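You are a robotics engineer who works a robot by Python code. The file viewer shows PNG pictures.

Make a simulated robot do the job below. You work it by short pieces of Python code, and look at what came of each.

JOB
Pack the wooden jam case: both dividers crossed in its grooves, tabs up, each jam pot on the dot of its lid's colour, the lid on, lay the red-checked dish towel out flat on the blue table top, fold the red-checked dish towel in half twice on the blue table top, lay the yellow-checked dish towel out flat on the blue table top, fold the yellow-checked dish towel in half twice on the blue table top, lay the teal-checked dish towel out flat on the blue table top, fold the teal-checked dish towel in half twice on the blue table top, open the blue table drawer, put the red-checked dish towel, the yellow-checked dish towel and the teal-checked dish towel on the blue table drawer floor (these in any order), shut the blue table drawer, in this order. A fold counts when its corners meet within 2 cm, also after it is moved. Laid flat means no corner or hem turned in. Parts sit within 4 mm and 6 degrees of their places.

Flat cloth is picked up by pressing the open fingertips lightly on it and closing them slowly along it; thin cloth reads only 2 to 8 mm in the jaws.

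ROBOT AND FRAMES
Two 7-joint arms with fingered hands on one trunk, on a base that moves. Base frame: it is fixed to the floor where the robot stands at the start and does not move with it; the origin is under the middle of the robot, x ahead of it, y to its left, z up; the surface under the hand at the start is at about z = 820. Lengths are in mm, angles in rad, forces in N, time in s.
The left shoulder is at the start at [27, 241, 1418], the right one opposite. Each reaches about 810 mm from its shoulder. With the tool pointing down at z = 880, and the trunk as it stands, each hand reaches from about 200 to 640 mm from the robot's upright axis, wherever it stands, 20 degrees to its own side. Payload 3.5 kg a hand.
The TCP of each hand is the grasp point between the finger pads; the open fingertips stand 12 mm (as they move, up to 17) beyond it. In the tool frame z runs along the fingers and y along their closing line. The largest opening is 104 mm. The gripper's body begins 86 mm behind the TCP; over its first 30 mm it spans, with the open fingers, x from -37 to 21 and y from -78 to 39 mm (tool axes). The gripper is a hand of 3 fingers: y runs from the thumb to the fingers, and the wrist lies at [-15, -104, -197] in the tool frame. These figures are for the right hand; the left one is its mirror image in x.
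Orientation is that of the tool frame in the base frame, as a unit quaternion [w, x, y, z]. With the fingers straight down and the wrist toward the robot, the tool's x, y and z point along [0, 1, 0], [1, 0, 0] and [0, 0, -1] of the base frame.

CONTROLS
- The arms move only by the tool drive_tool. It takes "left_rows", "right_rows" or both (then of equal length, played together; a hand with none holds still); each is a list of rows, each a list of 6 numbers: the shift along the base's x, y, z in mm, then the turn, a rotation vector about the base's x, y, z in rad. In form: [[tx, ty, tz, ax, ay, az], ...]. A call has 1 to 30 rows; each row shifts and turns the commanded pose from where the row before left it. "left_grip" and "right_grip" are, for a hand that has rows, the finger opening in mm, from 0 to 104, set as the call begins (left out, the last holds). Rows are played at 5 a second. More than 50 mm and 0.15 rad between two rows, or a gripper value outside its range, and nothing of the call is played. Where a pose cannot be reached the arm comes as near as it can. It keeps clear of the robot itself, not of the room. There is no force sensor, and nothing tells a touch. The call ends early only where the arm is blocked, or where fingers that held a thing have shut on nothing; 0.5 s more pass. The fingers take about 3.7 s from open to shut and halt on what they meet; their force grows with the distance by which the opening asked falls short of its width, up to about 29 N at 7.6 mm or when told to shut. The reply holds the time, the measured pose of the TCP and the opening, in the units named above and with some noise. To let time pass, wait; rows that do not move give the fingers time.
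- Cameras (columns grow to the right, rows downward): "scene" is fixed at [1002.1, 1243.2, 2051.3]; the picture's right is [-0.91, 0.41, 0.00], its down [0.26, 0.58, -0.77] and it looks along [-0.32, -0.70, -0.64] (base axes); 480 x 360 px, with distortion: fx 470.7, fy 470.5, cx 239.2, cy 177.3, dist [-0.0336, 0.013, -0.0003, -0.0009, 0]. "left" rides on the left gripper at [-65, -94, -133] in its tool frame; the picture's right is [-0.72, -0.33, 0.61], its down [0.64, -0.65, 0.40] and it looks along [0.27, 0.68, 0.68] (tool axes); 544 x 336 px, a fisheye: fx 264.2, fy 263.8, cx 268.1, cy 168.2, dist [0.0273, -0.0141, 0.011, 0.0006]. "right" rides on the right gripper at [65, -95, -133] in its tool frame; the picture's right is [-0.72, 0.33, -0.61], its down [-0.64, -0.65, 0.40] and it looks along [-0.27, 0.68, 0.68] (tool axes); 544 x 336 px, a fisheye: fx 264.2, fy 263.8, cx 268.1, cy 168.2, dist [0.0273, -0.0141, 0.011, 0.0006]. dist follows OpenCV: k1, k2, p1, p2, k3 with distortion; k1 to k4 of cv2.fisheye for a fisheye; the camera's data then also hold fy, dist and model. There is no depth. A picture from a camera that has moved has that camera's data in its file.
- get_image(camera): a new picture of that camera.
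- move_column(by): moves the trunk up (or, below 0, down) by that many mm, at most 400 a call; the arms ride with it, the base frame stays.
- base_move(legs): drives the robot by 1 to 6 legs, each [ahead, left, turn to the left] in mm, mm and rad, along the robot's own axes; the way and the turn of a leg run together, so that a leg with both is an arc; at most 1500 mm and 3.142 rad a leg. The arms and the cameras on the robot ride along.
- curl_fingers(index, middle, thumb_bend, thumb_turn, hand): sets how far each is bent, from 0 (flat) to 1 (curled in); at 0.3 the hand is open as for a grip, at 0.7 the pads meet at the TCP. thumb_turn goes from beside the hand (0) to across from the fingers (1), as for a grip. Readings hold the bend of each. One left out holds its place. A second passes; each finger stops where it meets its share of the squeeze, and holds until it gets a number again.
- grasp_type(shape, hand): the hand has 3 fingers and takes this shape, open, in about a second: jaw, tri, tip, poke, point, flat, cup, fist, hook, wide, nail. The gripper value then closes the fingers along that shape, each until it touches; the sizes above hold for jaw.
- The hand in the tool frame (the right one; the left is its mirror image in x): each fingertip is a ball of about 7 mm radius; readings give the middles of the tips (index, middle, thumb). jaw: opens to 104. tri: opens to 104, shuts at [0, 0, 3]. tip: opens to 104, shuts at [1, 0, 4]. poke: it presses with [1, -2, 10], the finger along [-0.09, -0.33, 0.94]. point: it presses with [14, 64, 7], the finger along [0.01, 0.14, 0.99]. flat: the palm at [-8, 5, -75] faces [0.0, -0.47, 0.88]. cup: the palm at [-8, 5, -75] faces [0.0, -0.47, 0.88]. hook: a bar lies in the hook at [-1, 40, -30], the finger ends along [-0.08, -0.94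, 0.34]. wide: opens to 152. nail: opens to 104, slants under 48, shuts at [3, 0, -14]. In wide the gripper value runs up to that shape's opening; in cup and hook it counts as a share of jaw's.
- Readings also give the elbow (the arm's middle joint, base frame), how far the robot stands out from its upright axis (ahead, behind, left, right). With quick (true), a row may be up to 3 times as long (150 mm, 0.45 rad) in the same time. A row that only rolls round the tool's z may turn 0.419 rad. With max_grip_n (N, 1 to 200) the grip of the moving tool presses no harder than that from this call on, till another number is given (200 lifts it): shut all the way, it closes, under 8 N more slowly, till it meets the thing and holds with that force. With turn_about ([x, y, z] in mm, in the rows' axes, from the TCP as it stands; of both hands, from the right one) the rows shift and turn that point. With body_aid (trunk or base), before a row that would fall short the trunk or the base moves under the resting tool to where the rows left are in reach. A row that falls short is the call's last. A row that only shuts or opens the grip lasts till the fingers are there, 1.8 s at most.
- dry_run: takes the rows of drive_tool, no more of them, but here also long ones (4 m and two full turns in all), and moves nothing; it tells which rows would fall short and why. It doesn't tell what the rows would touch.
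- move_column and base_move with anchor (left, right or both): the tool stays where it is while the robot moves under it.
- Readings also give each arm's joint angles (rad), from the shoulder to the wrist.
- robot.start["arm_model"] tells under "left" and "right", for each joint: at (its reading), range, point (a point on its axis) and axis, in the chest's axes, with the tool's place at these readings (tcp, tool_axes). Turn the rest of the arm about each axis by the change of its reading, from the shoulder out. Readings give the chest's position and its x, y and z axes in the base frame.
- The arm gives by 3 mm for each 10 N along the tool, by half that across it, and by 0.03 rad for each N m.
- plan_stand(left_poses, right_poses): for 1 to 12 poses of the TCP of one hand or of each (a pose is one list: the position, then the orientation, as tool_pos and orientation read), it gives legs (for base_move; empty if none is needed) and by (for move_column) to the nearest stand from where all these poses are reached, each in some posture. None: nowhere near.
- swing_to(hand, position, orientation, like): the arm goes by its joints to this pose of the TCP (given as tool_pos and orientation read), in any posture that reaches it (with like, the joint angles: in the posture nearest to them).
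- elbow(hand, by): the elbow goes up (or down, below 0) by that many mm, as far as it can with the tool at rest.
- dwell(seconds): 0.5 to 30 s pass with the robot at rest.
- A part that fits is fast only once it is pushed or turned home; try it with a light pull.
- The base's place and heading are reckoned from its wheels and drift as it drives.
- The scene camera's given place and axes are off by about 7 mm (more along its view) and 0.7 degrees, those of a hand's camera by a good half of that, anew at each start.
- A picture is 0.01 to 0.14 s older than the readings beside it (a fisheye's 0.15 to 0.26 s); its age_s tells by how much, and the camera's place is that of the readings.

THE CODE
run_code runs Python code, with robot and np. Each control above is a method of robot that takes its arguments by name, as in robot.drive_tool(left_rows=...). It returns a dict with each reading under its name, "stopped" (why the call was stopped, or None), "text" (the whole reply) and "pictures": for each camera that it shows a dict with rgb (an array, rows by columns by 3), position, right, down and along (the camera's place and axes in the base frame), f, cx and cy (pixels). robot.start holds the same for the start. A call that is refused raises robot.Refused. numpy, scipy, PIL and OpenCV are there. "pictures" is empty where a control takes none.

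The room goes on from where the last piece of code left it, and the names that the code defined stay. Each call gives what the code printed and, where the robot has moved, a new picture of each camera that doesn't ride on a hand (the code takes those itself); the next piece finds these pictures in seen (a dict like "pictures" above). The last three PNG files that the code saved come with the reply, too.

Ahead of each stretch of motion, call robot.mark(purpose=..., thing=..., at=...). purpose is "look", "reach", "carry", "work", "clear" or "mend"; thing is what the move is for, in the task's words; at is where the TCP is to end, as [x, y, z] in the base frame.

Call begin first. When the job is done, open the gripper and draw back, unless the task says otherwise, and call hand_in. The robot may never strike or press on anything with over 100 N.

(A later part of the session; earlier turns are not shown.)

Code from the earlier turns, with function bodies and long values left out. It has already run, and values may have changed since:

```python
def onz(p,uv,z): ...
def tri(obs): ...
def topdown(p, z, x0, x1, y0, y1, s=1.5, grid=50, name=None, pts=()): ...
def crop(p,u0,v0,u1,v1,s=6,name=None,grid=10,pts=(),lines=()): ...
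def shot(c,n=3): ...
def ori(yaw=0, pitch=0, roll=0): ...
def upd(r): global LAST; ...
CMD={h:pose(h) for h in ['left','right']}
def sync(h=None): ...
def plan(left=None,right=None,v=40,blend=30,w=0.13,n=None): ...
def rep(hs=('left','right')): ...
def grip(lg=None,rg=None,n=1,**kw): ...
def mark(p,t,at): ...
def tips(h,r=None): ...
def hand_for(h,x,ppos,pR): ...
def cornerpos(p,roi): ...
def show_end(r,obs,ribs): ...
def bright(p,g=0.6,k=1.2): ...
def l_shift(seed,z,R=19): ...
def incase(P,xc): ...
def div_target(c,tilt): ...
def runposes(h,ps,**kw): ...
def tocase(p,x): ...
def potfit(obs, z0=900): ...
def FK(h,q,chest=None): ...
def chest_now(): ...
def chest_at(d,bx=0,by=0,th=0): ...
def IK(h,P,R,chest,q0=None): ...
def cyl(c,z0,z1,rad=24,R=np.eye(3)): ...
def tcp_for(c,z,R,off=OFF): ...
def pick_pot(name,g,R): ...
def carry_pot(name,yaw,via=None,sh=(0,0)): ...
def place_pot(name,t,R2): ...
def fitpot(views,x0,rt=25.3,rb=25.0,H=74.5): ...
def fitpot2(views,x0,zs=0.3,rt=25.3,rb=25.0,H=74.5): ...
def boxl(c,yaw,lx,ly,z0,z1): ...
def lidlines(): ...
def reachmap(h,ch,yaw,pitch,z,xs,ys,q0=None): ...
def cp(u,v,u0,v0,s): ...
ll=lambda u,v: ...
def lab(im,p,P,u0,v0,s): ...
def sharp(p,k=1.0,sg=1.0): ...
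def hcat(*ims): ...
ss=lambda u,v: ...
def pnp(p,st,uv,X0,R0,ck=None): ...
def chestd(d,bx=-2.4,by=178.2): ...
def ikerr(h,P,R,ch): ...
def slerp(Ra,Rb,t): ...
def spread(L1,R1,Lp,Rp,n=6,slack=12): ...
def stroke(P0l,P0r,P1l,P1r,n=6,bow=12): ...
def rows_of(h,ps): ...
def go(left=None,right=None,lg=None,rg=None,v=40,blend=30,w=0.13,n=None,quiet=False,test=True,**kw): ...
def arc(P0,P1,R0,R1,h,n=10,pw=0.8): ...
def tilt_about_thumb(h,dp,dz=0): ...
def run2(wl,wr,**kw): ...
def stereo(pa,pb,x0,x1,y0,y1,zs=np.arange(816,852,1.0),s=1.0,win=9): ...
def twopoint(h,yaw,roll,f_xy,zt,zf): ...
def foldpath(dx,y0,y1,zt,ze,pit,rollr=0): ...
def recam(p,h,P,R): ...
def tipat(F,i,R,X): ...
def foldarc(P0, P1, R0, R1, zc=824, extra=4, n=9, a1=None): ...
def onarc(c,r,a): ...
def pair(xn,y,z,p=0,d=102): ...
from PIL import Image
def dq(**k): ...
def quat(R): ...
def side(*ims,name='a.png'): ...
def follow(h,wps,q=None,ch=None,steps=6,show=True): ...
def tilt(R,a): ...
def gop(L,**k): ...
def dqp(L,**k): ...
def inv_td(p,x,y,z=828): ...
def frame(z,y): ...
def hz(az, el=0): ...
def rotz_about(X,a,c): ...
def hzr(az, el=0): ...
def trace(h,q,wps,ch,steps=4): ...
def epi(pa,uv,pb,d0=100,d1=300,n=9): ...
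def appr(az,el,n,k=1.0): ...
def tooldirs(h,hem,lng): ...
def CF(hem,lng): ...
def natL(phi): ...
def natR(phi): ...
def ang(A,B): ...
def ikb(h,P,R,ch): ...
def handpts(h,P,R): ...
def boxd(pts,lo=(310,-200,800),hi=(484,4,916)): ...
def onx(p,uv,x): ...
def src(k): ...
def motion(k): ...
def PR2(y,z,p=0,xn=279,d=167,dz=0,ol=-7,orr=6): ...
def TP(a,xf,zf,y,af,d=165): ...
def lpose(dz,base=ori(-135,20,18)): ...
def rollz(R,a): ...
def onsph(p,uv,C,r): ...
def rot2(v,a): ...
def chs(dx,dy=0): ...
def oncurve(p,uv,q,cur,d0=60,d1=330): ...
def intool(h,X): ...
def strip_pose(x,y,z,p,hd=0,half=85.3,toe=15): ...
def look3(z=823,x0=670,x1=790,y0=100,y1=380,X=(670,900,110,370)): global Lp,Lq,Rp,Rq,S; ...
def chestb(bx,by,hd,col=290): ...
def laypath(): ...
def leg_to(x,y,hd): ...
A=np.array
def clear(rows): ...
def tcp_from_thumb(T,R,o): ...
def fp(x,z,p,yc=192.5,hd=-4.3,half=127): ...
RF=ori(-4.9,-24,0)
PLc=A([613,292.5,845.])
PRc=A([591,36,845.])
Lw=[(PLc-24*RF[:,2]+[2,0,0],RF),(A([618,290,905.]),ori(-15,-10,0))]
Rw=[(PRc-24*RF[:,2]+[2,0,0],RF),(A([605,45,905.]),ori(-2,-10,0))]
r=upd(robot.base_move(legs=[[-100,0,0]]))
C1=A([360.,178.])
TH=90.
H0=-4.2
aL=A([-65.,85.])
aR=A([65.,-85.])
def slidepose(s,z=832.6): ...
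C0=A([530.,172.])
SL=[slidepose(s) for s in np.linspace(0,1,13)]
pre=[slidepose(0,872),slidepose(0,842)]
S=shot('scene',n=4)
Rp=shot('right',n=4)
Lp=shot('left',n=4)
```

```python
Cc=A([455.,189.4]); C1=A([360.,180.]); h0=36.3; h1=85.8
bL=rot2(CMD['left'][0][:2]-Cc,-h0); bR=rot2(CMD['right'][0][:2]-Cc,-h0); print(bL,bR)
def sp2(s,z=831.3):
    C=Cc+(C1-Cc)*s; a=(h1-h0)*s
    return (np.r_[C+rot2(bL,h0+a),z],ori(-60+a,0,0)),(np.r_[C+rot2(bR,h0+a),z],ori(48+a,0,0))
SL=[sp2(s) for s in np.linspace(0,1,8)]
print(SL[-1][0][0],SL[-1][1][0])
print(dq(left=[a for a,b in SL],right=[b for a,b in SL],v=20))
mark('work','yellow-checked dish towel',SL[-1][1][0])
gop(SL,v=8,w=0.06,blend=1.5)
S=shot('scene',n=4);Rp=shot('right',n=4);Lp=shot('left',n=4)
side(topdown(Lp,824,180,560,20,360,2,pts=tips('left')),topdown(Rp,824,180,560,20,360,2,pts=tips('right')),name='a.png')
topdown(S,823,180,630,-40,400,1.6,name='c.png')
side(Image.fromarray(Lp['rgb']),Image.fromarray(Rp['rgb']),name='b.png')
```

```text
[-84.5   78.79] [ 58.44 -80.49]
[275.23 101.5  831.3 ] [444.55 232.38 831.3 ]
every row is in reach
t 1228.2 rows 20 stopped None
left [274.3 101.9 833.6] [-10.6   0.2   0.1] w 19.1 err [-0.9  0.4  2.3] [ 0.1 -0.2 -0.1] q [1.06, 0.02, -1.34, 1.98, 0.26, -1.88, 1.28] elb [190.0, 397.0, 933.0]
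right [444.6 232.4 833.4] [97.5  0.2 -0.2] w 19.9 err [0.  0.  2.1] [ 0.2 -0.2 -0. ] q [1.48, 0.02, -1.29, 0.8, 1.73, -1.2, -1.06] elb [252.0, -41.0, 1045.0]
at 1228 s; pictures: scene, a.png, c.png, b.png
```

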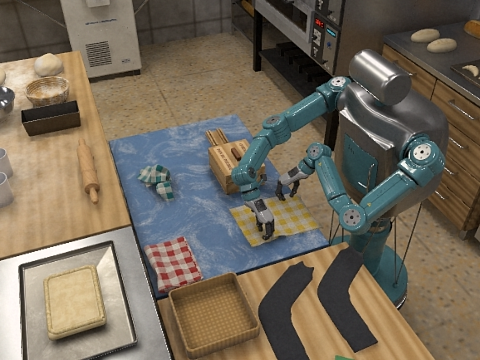

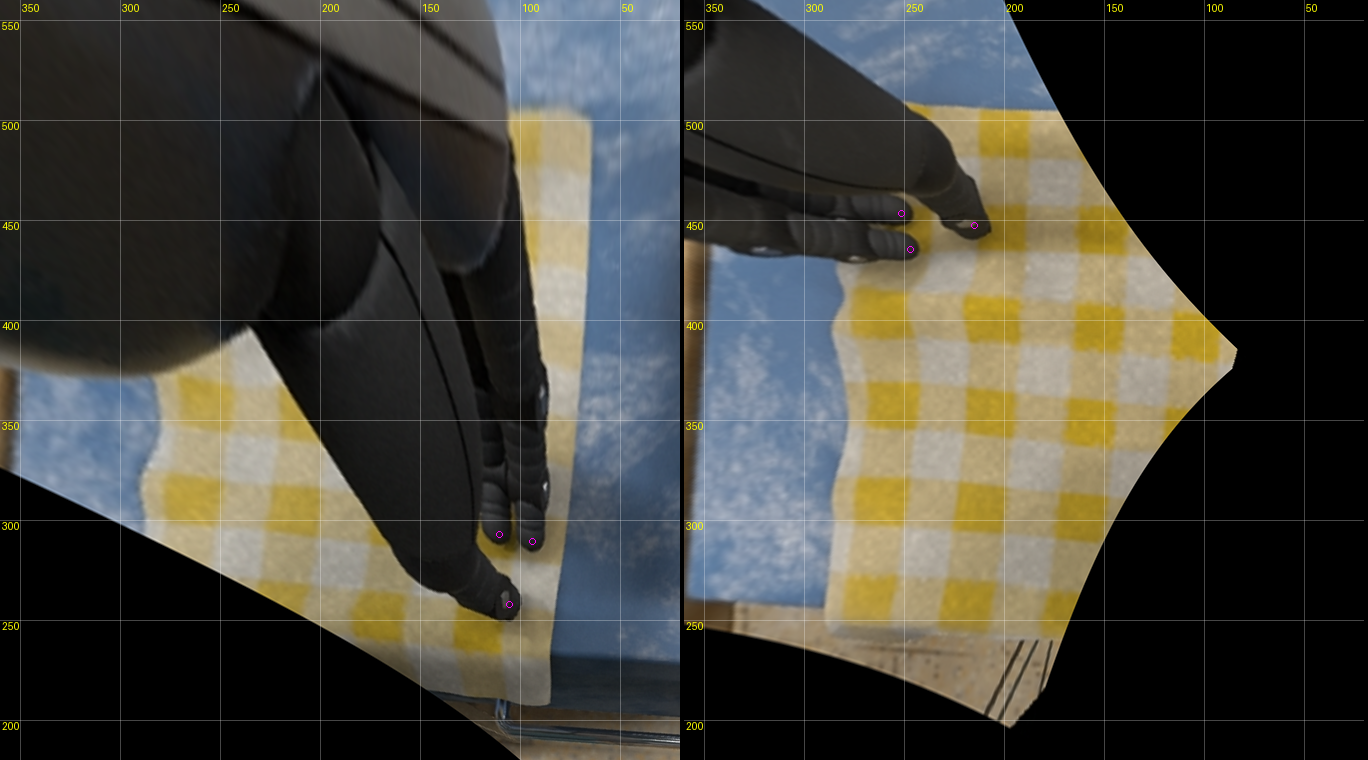

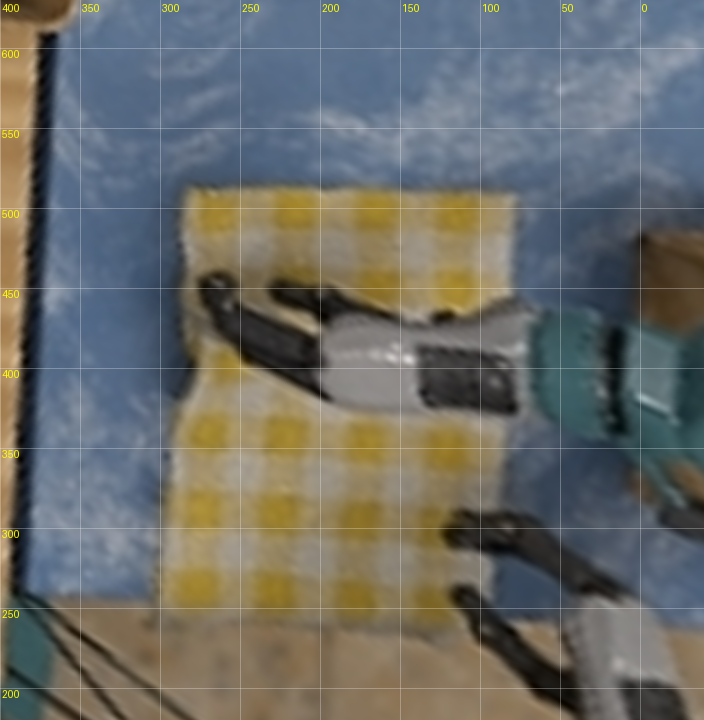

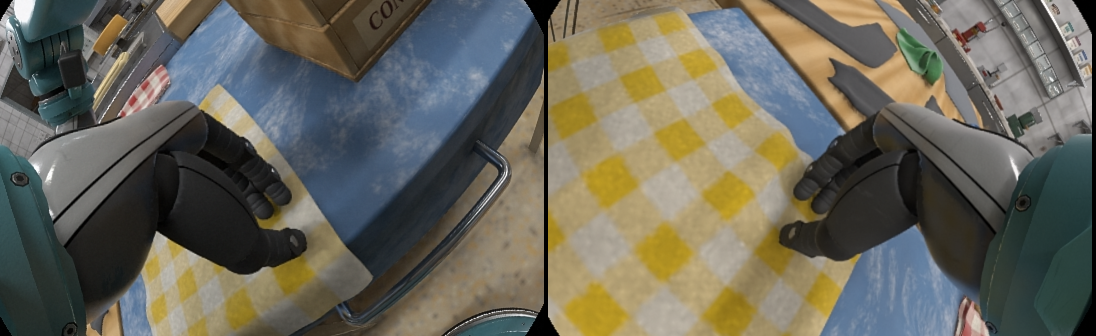

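```python
Lw=[(A([274,104,862.]),ori(-10,0,0)),(A([315,215,885.]),ori(-18,18,0)),(A([360,297,880.]),ori(-22,43,0))]
Rw=[(A([446,232,862.]),ori(97,0,0)),(A([425,150,897.]),ori(52,15,0)),(A([348,85,880.]),ori(12,43,0))]
print(dq(left=Lw,right=Rw,v=35))
rows,end=plan(Lw,Rw,35,15,0.13,None); print(clear(rows))
follow('left',Lw);follow('right',Rw)
```

```text
every row is in reach
([119, 124, 117, 111, 99, 86, 75, 66, 55, 44, 34, 26, 33, 46, 44, 44], [52, 47, 40, 22, 29, 43, 59, 73, 83, 80, 84, 98, 116, 125, 131, 134])
   [274. 104. 862.] [ 1.09 -0.   -1.28  2.01  0.3  -1.96  1.27] 0.0 [197. 390. 943.]
   [315. 215. 885.] [ 1.08  0.53 -1.28  2.4   0.15 -1.61  1.17] 0.0 [172. 546. 957.]
   [360. 297. 880.] [ 0.83  0.98 -1.28  2.36 -0.5  -0.92  1.45] 0.0 [ 73. 652. 975.]
   [446. 232. 862.] [ 1.52  0.04 -1.28  0.84  1.74 -1.23 -1.  ] 0.0 [ 256.  -46. 1059.]
   [425. 150. 897.] [ 1.32  0.62 -1.21  1.84  1.01 -0.87  0.29] 0.0 [ 201. -217. 1021.]
   [348.  85. 880.] [ 0.5   0.66 -1.02  2.39 -0.6  -1.17  1.13] 0.0 [  51. -229.  886.]
at 1228 s; pictures: scene
```

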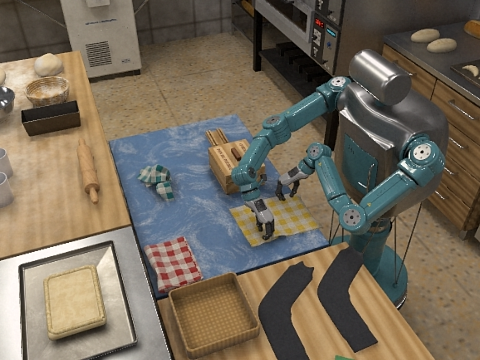

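```python
Lw=[(A([273,104,862.]),ori(-10,0,0)),(A([295,220,885.]),ori(-16,13,0)),(A([360,297,880.]),ori(-22,43,0))]
Rw=[(A([447,232,862.]),ori(97,0,0)),(A([445,150,897.]),ori(56,15,0)),(A([350,85,880.]),ori(12,43,0))]
print(dq(left=Lw,right=Rw,v=35))
rows,end=plan(Lw,Rw,35,15,0.13,None); c,d=clear(rows); print(c,d); assert min(c)>=15 and min(d)>=25
mark('reach','yellow-checked dish towel',[175,85,880])
go(left=Lw,right=Rw,lg=48,rg=48,v=35,blend=15)
r=upd(robot.base_move(legs=[[-173,8,0]])); print(r['stopped'],r['robot x, y, heading']); sync(); rep()
Lp=shot('left');Rp=shot('right');S=shot('scene',4)
side(Image.fromarray(Lp['rgb']),Image.fromarray(Rp['rgb']),name='b.png')
topdown(S,823,180,630,-40,400,1.6,name='c.png')
```

```text
every row is in reach
[119, 124, 115, 109, 96, 82, 70, 60, 49, 39, 29, 23, 28, 45, 43, 44] [52, 52, 46, 37, 46, 64, 84, 102, 106, 101, 101, 109, 123, 128, 132, 134]
t 1232.0 rows 16 stopped None
left [359.2 297.4 880.2] [-21.9  43.1  -0.2] w 48.3 err [-0.8  0.4  0.2] [-0.2 -0.  -0.1] q [0.92, 1.0, -1.37, 2.36, -0.52, -0.94, 1.51] elb [81.0, 654.0, 987.0]
right [349.3  84.3 880.3] [12.1 43.1 -0.2] w 48.9 err [-0.7 -0.7  0.3] [-0.1 -0.1 -0. ] q [0.6, 0.7, -1.13, 2.38, -0.6, -1.22, 1.22] elb [71.0, -239.0, 903.0]
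None [-307.7, 183.7, 0.008]
left [184.5 304.9 880.4] [-21.8  43.   -0.2] w 48.3 err [0. 0. 0.] [0. 0. 0.] q [0.92, 0.99, -1.37, 2.36, -0.52, -0.94, 1.51] elb [-94.0, 661.0, 987.0]
right [176.1  92.2 880.7] [12.4 43.  -0.2] w 48.9 err [0. 0. 0.] [0. 0. 0.] q [0.61, 0.7, -1.13, 2.38, -0.59, -1.22, 1.22] elb [-101.0, -232.0, 903.0]
at 1234 s; pictures: scene, b.png, c.png
```

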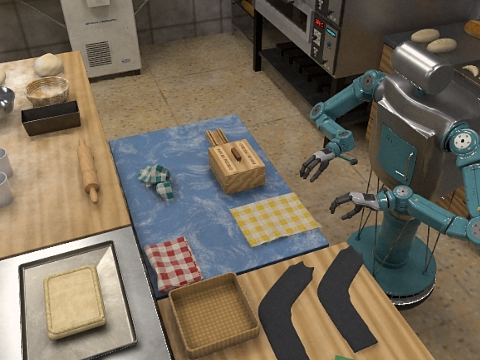

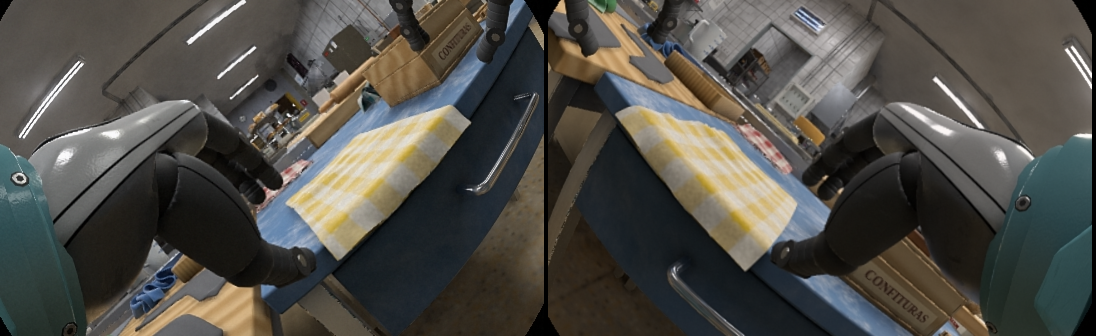

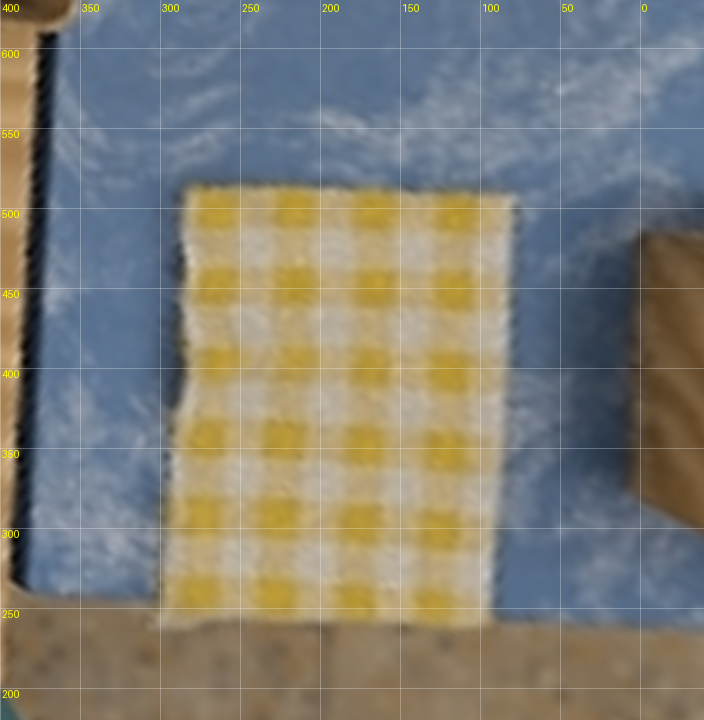

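```python
a=crop(Lp,280,195,380,285,7,None); b=crop(Lp,410,85,490,175,7,None)
side(a,b,name='a.png')
a=crop(bright(Rp,0.7,1.1),45,75,135,165,7,None); b=crop(bright(Rp,0.7,1.1),140,190,250,285,7,None)
side(a,b,name='b.png')
crop(S,220,185,330,255,10,'c.png')
```

```text
at 1234 s; pictures: a.png, b.png, c.png
```

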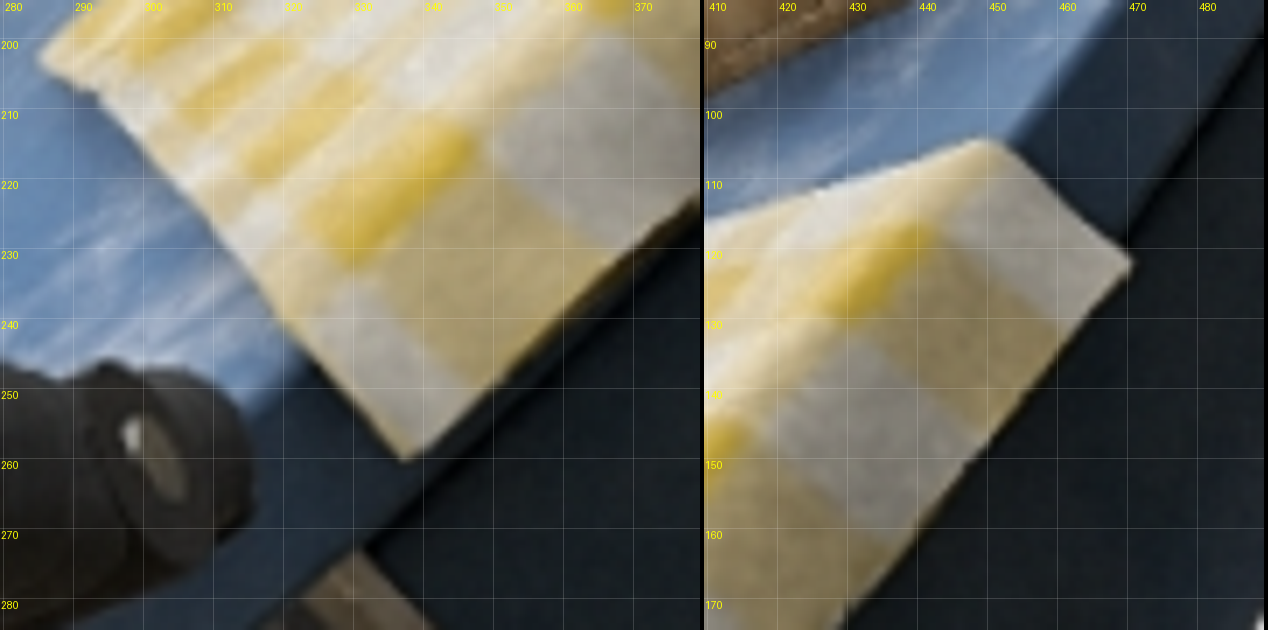

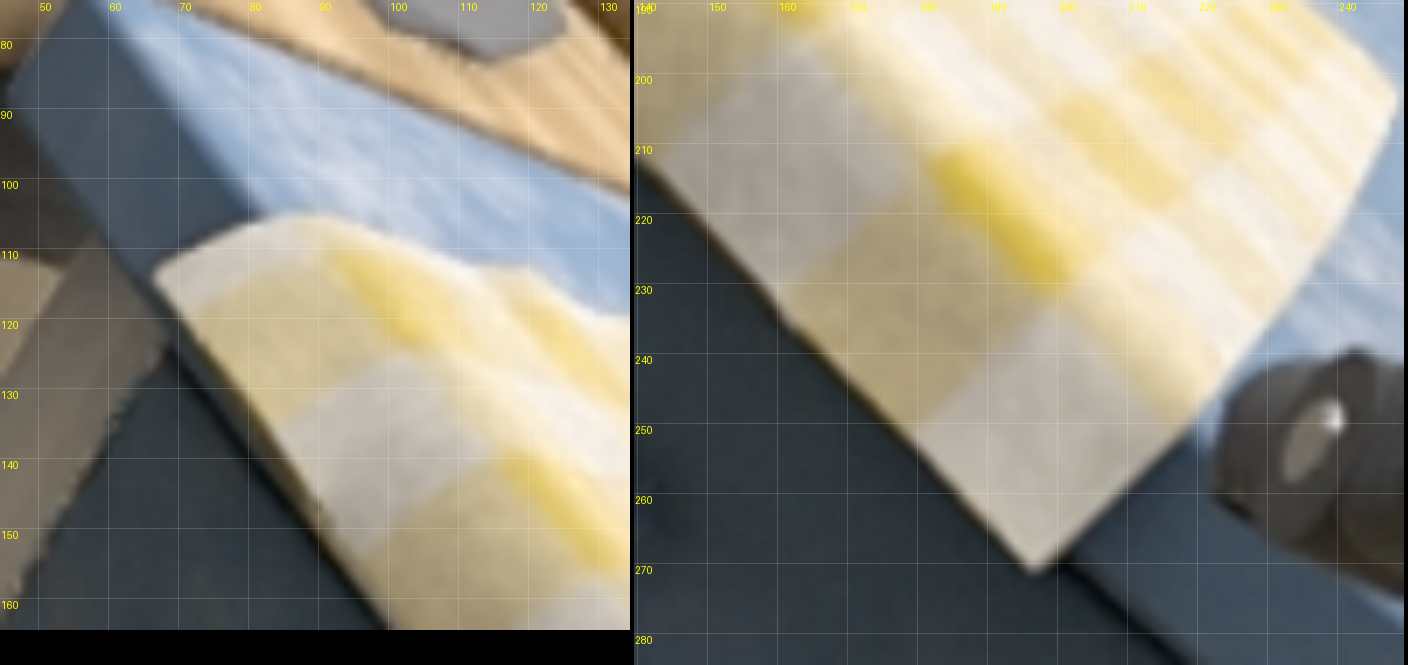

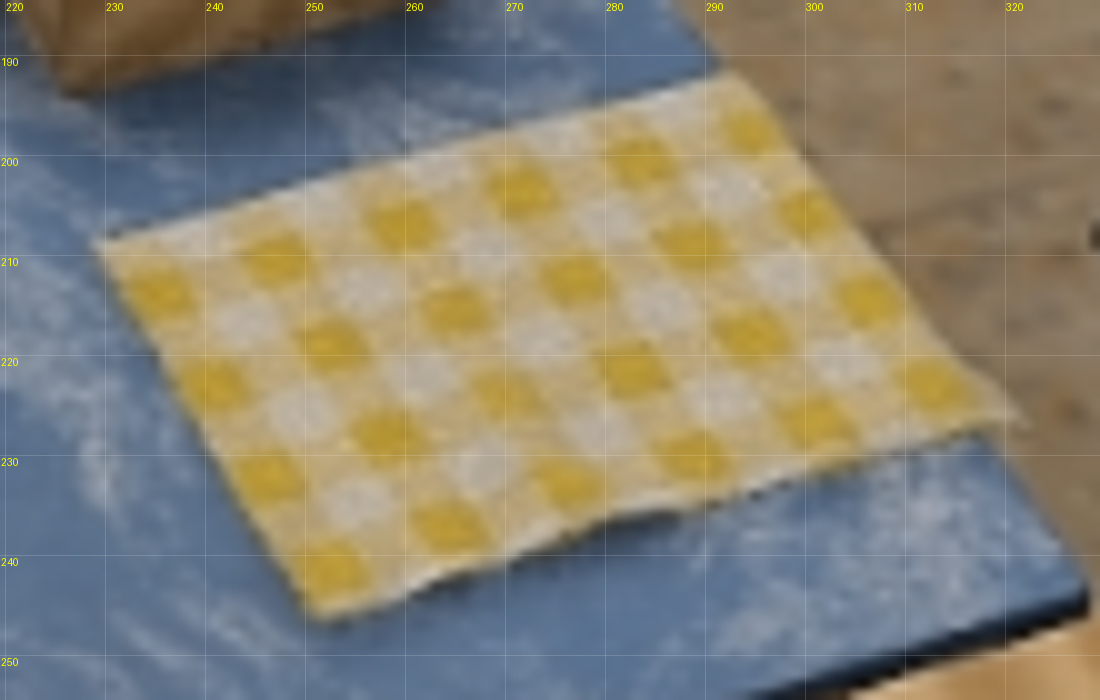

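```python
for nm,ul,ur in (('L tip',(337.2,260.5),(66.3,114)),('L chk',(331,233),(91,110)),('L chk2',(348.5,215),(104,124)),('L hem1',(349,250),(72,120.5)),('L hem2',(368.5,231),(84,137.5)),
                 ('R tip',(471,122),(196.5,271.5)),('R chk',(442.5,117.5),(200,232)),('R hem',(461,133.5),(179,252)),('R hem2',(450,147.5),(160,234)),('R side top',(451,104.5),(219,249)),
                 ('table corner top',(262,290),(56,75))):
    X,e=tri([(Lp,ul),(Rp,ur)]); print(nm,X.round(1),np.round(e,1).ravel())
print([onz(Lp,u,817.8).round(1) for u in ((453,104),(468,86),(316,251))],[onz(Rp,u,817.8).round(1) for u in ((220,252),(248,281),(81,105),(62,78))])
print([onz(Lp,u,792).round(1) for u in ((470,118),(489,89),(331,270))],[onz(Rp,u,792).round(1) for u in ((201,269),(218,284))])
```

```text
L tip [230.3 293.7 806.8] [ 0.3  0.3  0.3 -0.2]
L chk [245.  279.7 824.7] [-0.3 -0.3 -0.3  0.2]
L chk2 [246.  256.3 824.7] [-0.4 -0.4 -0.4  0.4]
L hem1 [227.3 280.3 808.1] [-0.1 -0.2 -0.1  0.1]
L hem2 [228.  256.1 806.4] [ 0.1  0.1  0.1 -0.1]
R tip [221.1  86.8 794.4] [ 0.4  0.3  0.4 -0.4]
R chk [234.5 108.1 820.6] [-0.1 -0.1 -0.1  0.1]
R hem [221.4 110.5 797.3] [ 0.1  0.1  0.1 -0.1]
R hem2 [222.4 134.1 797.7] [ 0.4  0.3  0.4 -0.4]
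R side top [234.8  84.4 820.8] [ 0.4  0.3  0.4 -0.4]
table corner top [256.5 363.5 820. ] [ 3.2  3.4  2.7 -2.5]
[array([239.3,  76.4, 817.8]), array([233.7,  40. , 817.8]), array([255. , 300.5, 817.8])] [array([236.7,  81.4, 817.8]), array([225.2,  45.3, 817.8]), array([251. , 299.2, 817.8]), array([259.2, 355.5, 817.8])]
[array([233.1,  71.4, 792. ]), array([230.4,   8.9, 792. ]), array([255. , 302.7, 792. ])] [array([234.1,  83.5, 792. ]), array([232.2,  61.6, 792. ])]
at 1234 s; pictures: none, as the robot has not moved
```

```python
RL=ori(-20,70,0); RR=ori(11,70,0)
fL,fR=249.5,236.; yL,yR=272.,104.
Lw=[(tcp_from_thumb((fL-75,yL+24,803),ori(-21,62,0),48),ori(-21,62,0)),(tcp_from_thumb((fL-48,yL+12,783),RL,48),RL),(tcp_from_thumb((fL-6,yL,783),RL,48),RL)]
Rw=[(tcp_from_thumb((fR-75,yR-10,798),ori(11,62,0),48),ori(11,62,0)),(tcp_from_thumb((fR-48,yR-6,778),RR,48),RR),(tcp_from_thumb((fR-4,yR,779),RR,48),RR)]
print(dq(left=Lw,right=Rw,v=16))
mark('reach','yellow-checked dish towel',Rw[-1][0])
go(left=Lw,right=Rw,v=16,blend=8)
print(tips('left').round(1),tips('right').round(1))
Lp=shot('left');Rp=shot('right')
Lb=bright(Lp,0.6,1.0); Rb=bright(Rp,0.6,1.0)
side(crop(Lb,220,140,400,320,4,None),crop(Rb,140,140,320,320,4,None),name='a.png')
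side(Image.fromarray(Lb['rgb']),Image.fromarray(Rb['rgb']),name='b.png')
```

```text
every row is in reach
t 1236.2 rows 10 stopped None
left [250.5 269.  814.6] [-19.6  70.   -0.3] w 48.3 err [-0.6 -0.2  0.5] [-0.1  0.   0.1] q [0.72, 0.61, -1.37, 1.64, -1.57, -0.97, 2.26] elb [-86.0, 575.0, 900.0]
right [239.7 105.4 809.9] [11.5 70.  -0.4] w 48.9 err [-0.3 -0.2 -0.2] [-0.1  0.   0.1] q [0.54, 0.51, -1.21, 1.66, -1.57, -1.03, 2.05] elb [-109.0, -180.0, 868.0]
[[261.7 259.  842.6]
 [267.7 274.2 842.2]
 [242.5 271.  782.8]] [[252.6 114.3 838.1]
 [256.1  96.7 838.2]
 [231.8 104.1 778.4]]
at 1236 s; pictures: scene, a.png, b.png
```

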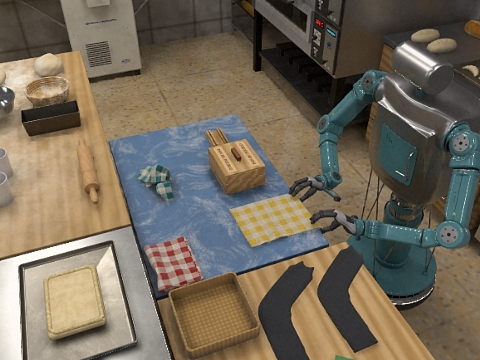

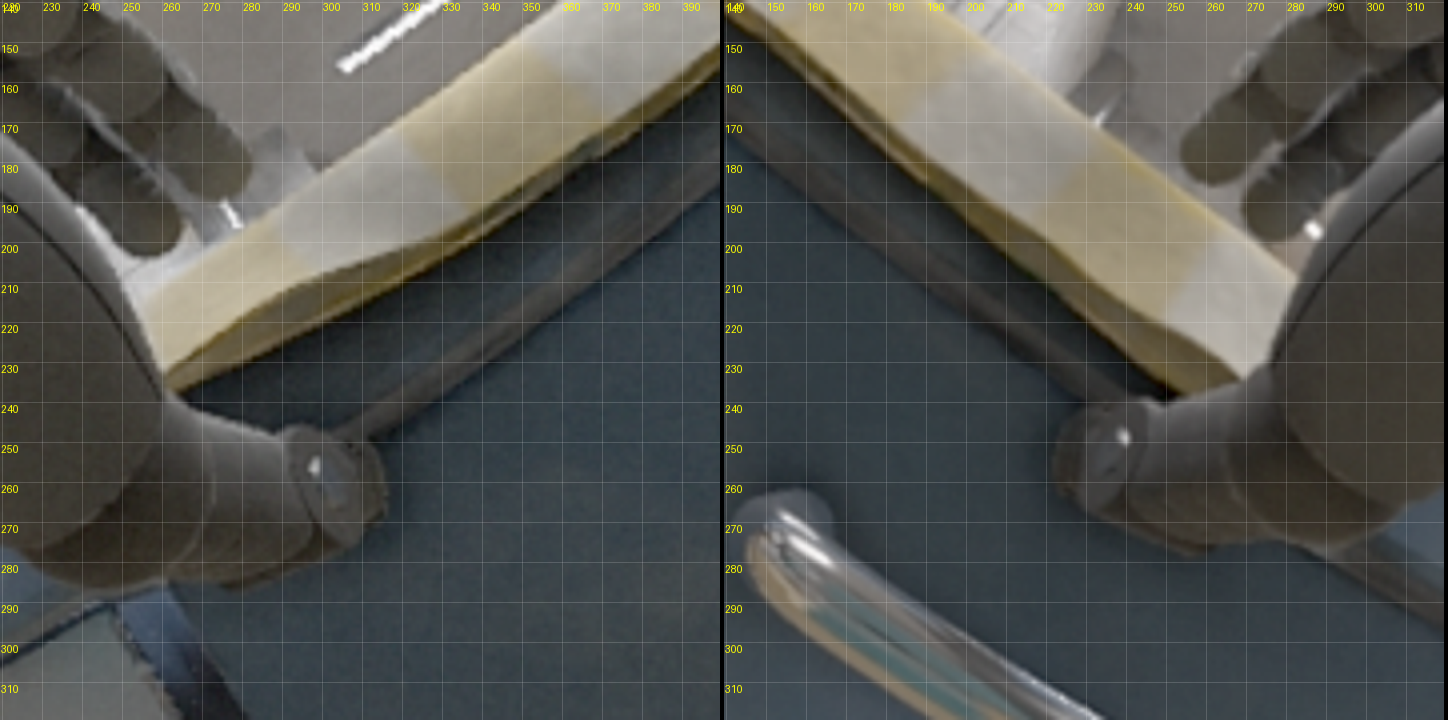

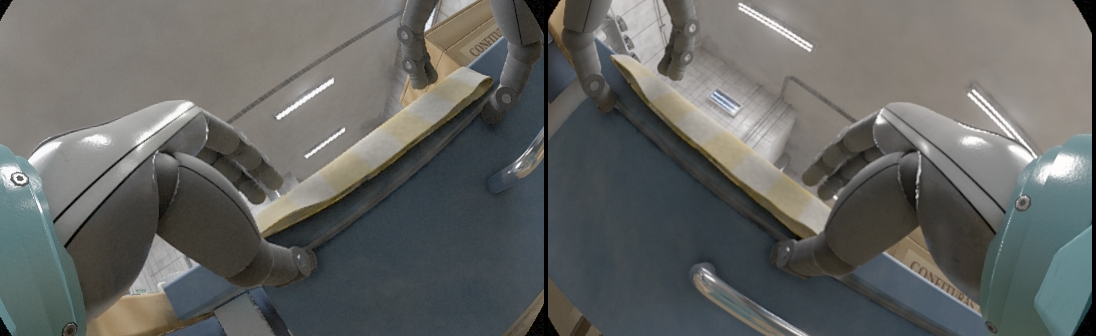

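```python
Lb=bright(Lp,0.5,1.0); Rb=bright(Rp,0.5,1.0)
side(crop(Lb,430,50,530,150,7,None),crop(Rb,35,35,135,135,7,None),name='a.png')
curR=np.array([(200,196),(215,207),(228,217),(238,226),(247,233),(256,238)])
for uv in ((486,94),(480,98),(470,105),(460,113)):
    print(uv,oncurve(Lp,uv,Rp,curR))
```

```text
(486, 94) (array([193.6, 139.8, 787.1]), np.float64(2.2))
(480, 98) (array([199. , 140. , 788.4]), np.float64(1.4))
(470, 105) (array([208.7, 140.4, 790.7]), np.float64(0.6))
(460, 113) (array([220. , 140.7, 792.7]), np.float64(0.7))
at 1236 s; pictures: a.png
```

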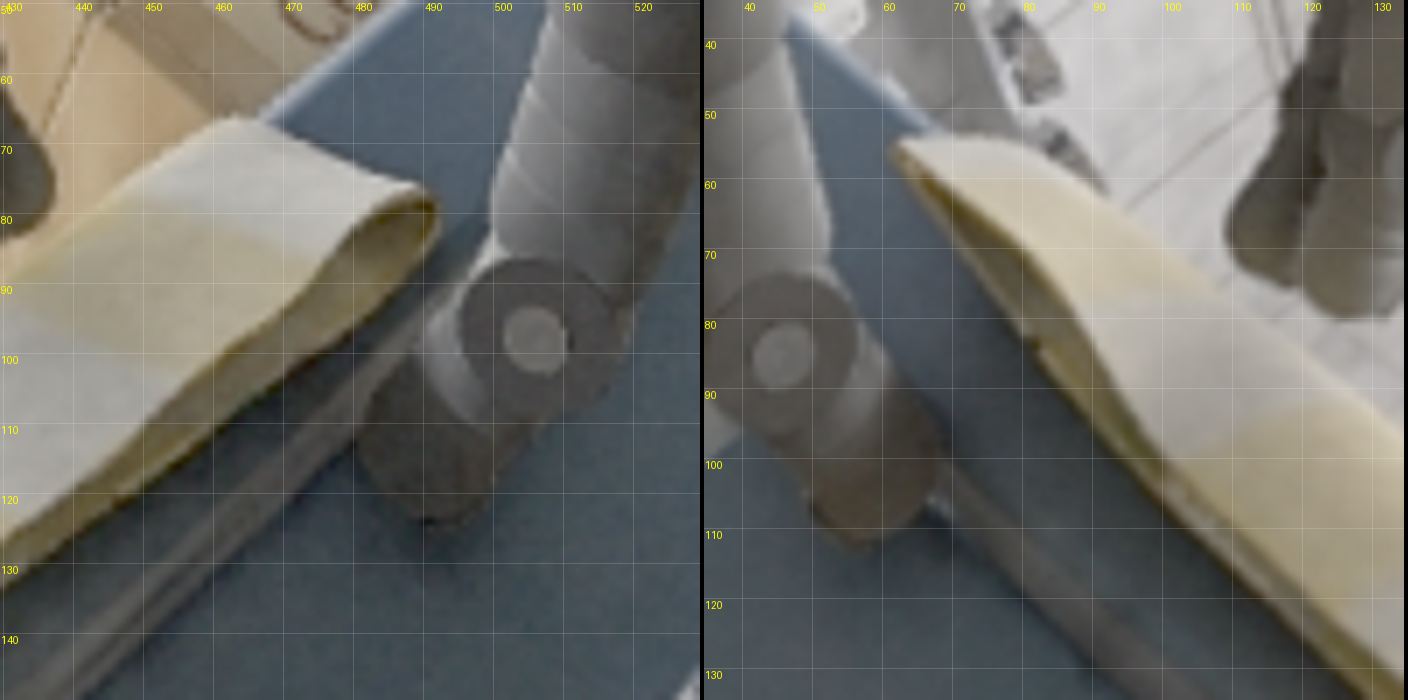

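```python
Lw=[(tcp_from_thumb(T,RL,48),RL) for T in ((242.5,yL+0.5,787),(240.3,yL+0.5,794),(239.5,yL+0.5,816))]
Rw=[(tcp_from_thumb(T,RR,48),RR) for T in ((230.7,yR,785.5),(227.7,yR,791.5),(226.5,yR,816))]
mark('reach','yellow-checked dish towel',Rw[-1][0])
go(left=Lw,right=Rw,v=6,blend=2)
print(tips('left').round(1),tips('right').round(1))
Lp=shot('left');Rp=shot('right');S=shot('scene',8)
Lb=bright(Lp,0.55,1.0); Rb=bright(Rp,0.55,1.0)
side(crop(Lb,220,160,400,320,4,None),crop(Rb,140,160,320,320,4,None),name='a.png')
side(crop(Lb,430,40,540,150,7,None),crop(Rb,25,30,135,140,7,None),name='b.png')
```

```text
t 1238.1 rows 8 stopped None
left [247.  269.7 847. ] [-19.5  69.9  -0.3] w 48.3 err [-0.1 -0.  -0.1] [-0.1  0.1  0.3] q [0.72, 0.66, -1.33, 1.78, -1.48, -0.94, 2.15] elb [-88.0, 588.0, 908.0]
right [234.4 105.4 847.1] [11.6 69.9 -0.6] w 49.1 err [-0.1 -0.2  0. ] [-0.2  0.1  0.1] q [0.53, 0.55, -1.16, 1.82, -1.48, -1.0, 1.91] elb [-112.0, -192.0, 873.0]
[[258.2 259.7 875. ]
 [264.2 274.9 874.6]
 [239.  271.7 815.2]] [[247.3 114.3 875.3]
 [250.9  96.7 875.4]
 [226.5 104.1 815.6]]
at 1239 s; pictures: scene, a.png, b.png
```

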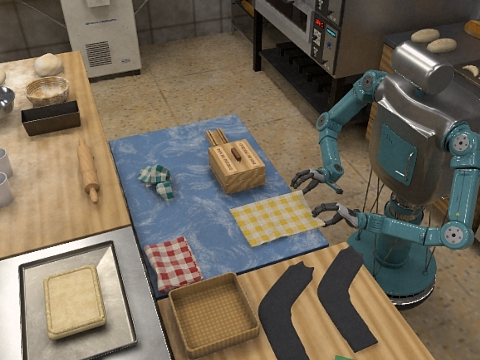

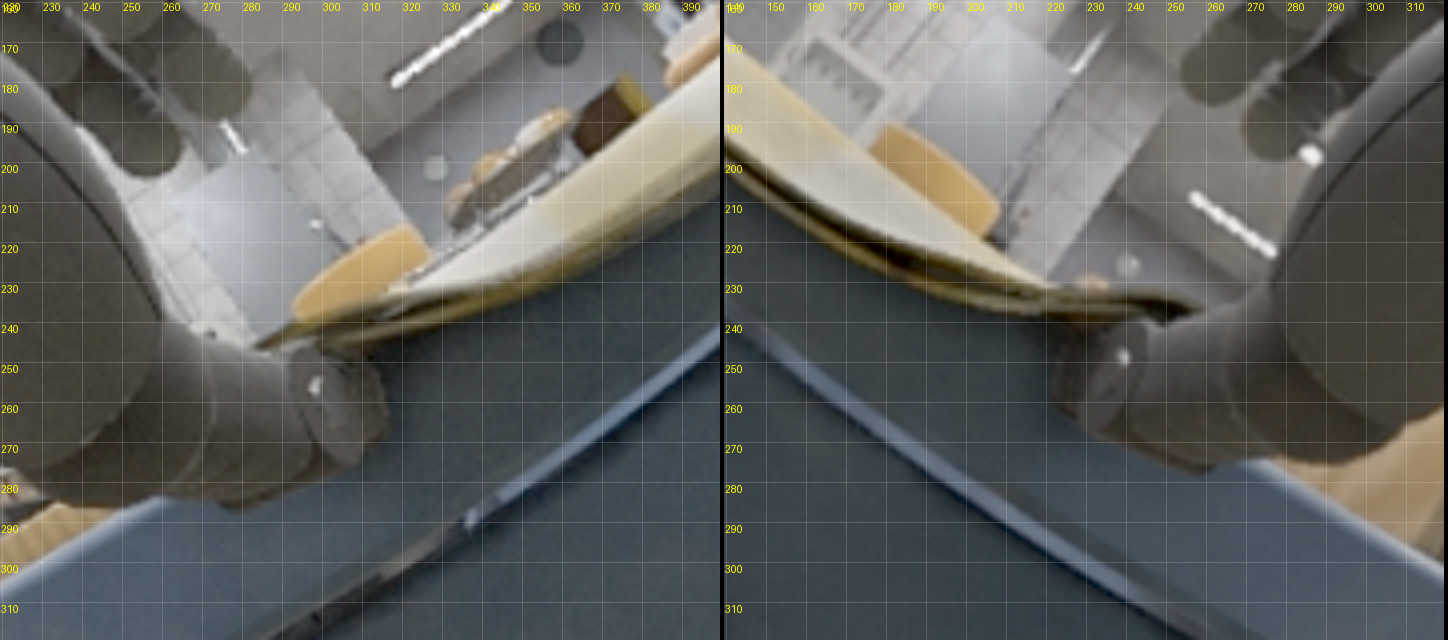

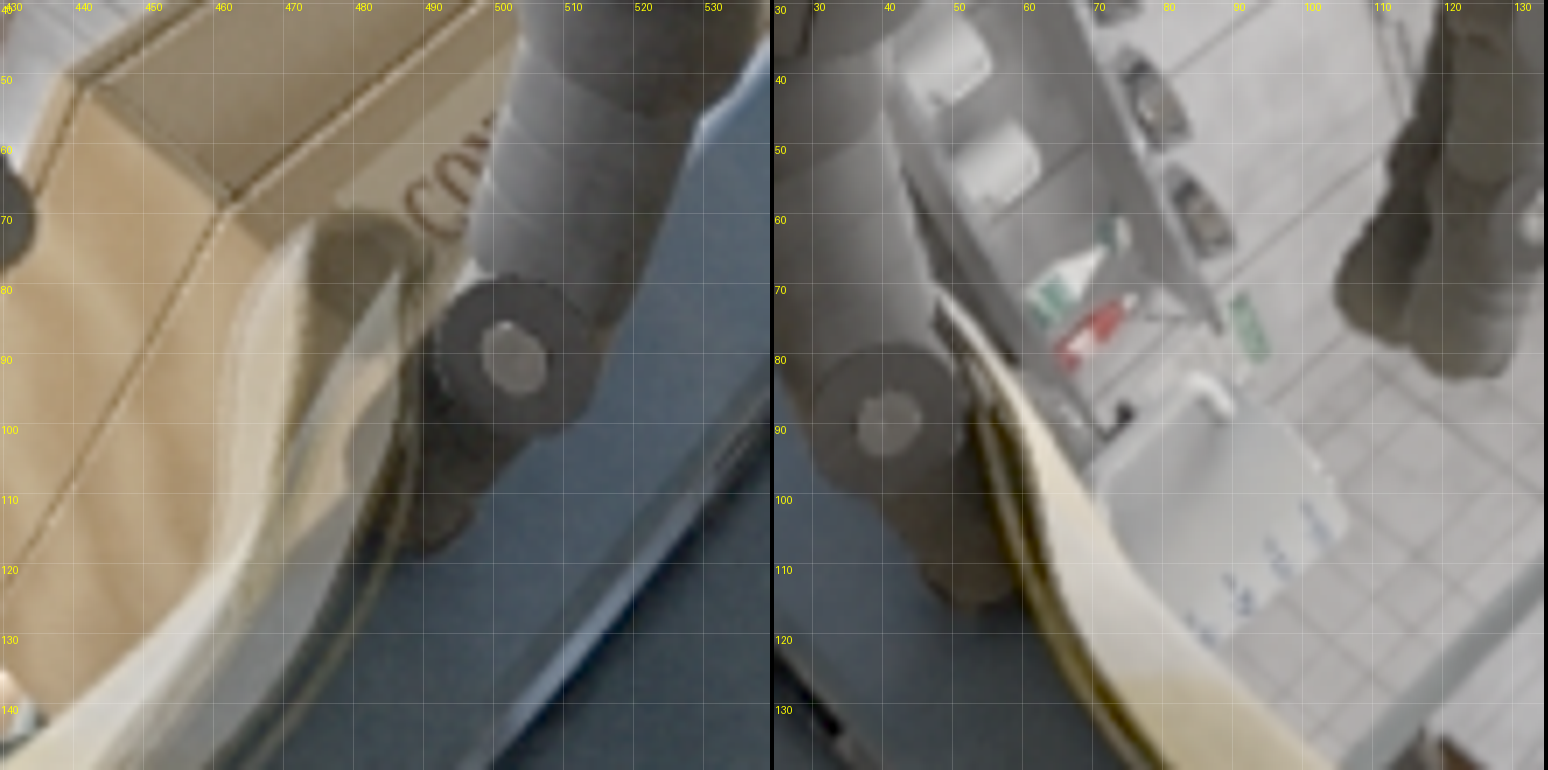

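```python
mark('reach','yellow-checked dish towel',[227,106,830])
go(left=[(A([240.,268.5,830.]),RL)],right=[(A([227.,106.,830.]),RR)],lg=0,rg=0,n=8,max_grip_n=20)
grip(lg=0,rg=0,n=1)
print(tips('left').round(1),tips('right').round(1))
Lp=shot('left');Rp=shot('right');S=shot('scene',8)
Lb=bright(Lp,0.55,1.0); Rb=bright(Rp,0.55,1.0)
side(crop(Lb,220,140,400,280,4,None),crop(Rb,140,140,320,280,4,None),name='a.png')
side(crop(Lb,430,40,540,150,7,None),crop(Rb,25,20,135,130,7,None),name='b.png')
topdown(S,823,180,900,-250,400,1.6,name='c.png')
```

```text
t 1240.8 rows 8 stopped None
left [239.1 268.3 829.3] [-19.6  70.   -0.3] w 0.0 err [-0.9 -0.2 -0.7] [-0.1  0.   0.1] q [0.7, 0.65, -1.35, 1.73, -1.54, -0.96, 2.19] elb [-93.0, 583.0, 902.0]
right [226.8 105.8 829.2] [11.6 70.  -0.6] w 0.6 err [-0.2 -0.2 -0.8] [-0.2 -0.1  0. ] q [0.51, 0.54, -1.18, 1.77, -1.54, -1.02, 1.96] elb [-118.0, -189.0, 869.0]
t 1242.1 stopped None [('left', 0.0, [239.5, 268.0, 829.9]), ('right', 0.0, [226.4, 106.0, 829.8])]
[[240.7 259.9 830.4]
 [246.3 272.9 830.2]
 [239.5 266.8 818.2]] [[229.6 111.5 830.1]
 [233.1 100.4 829.7]
 [226.1 106.7 817.2]]
at 1242 s; pictures: scene, a.png, b.png, c.png
```

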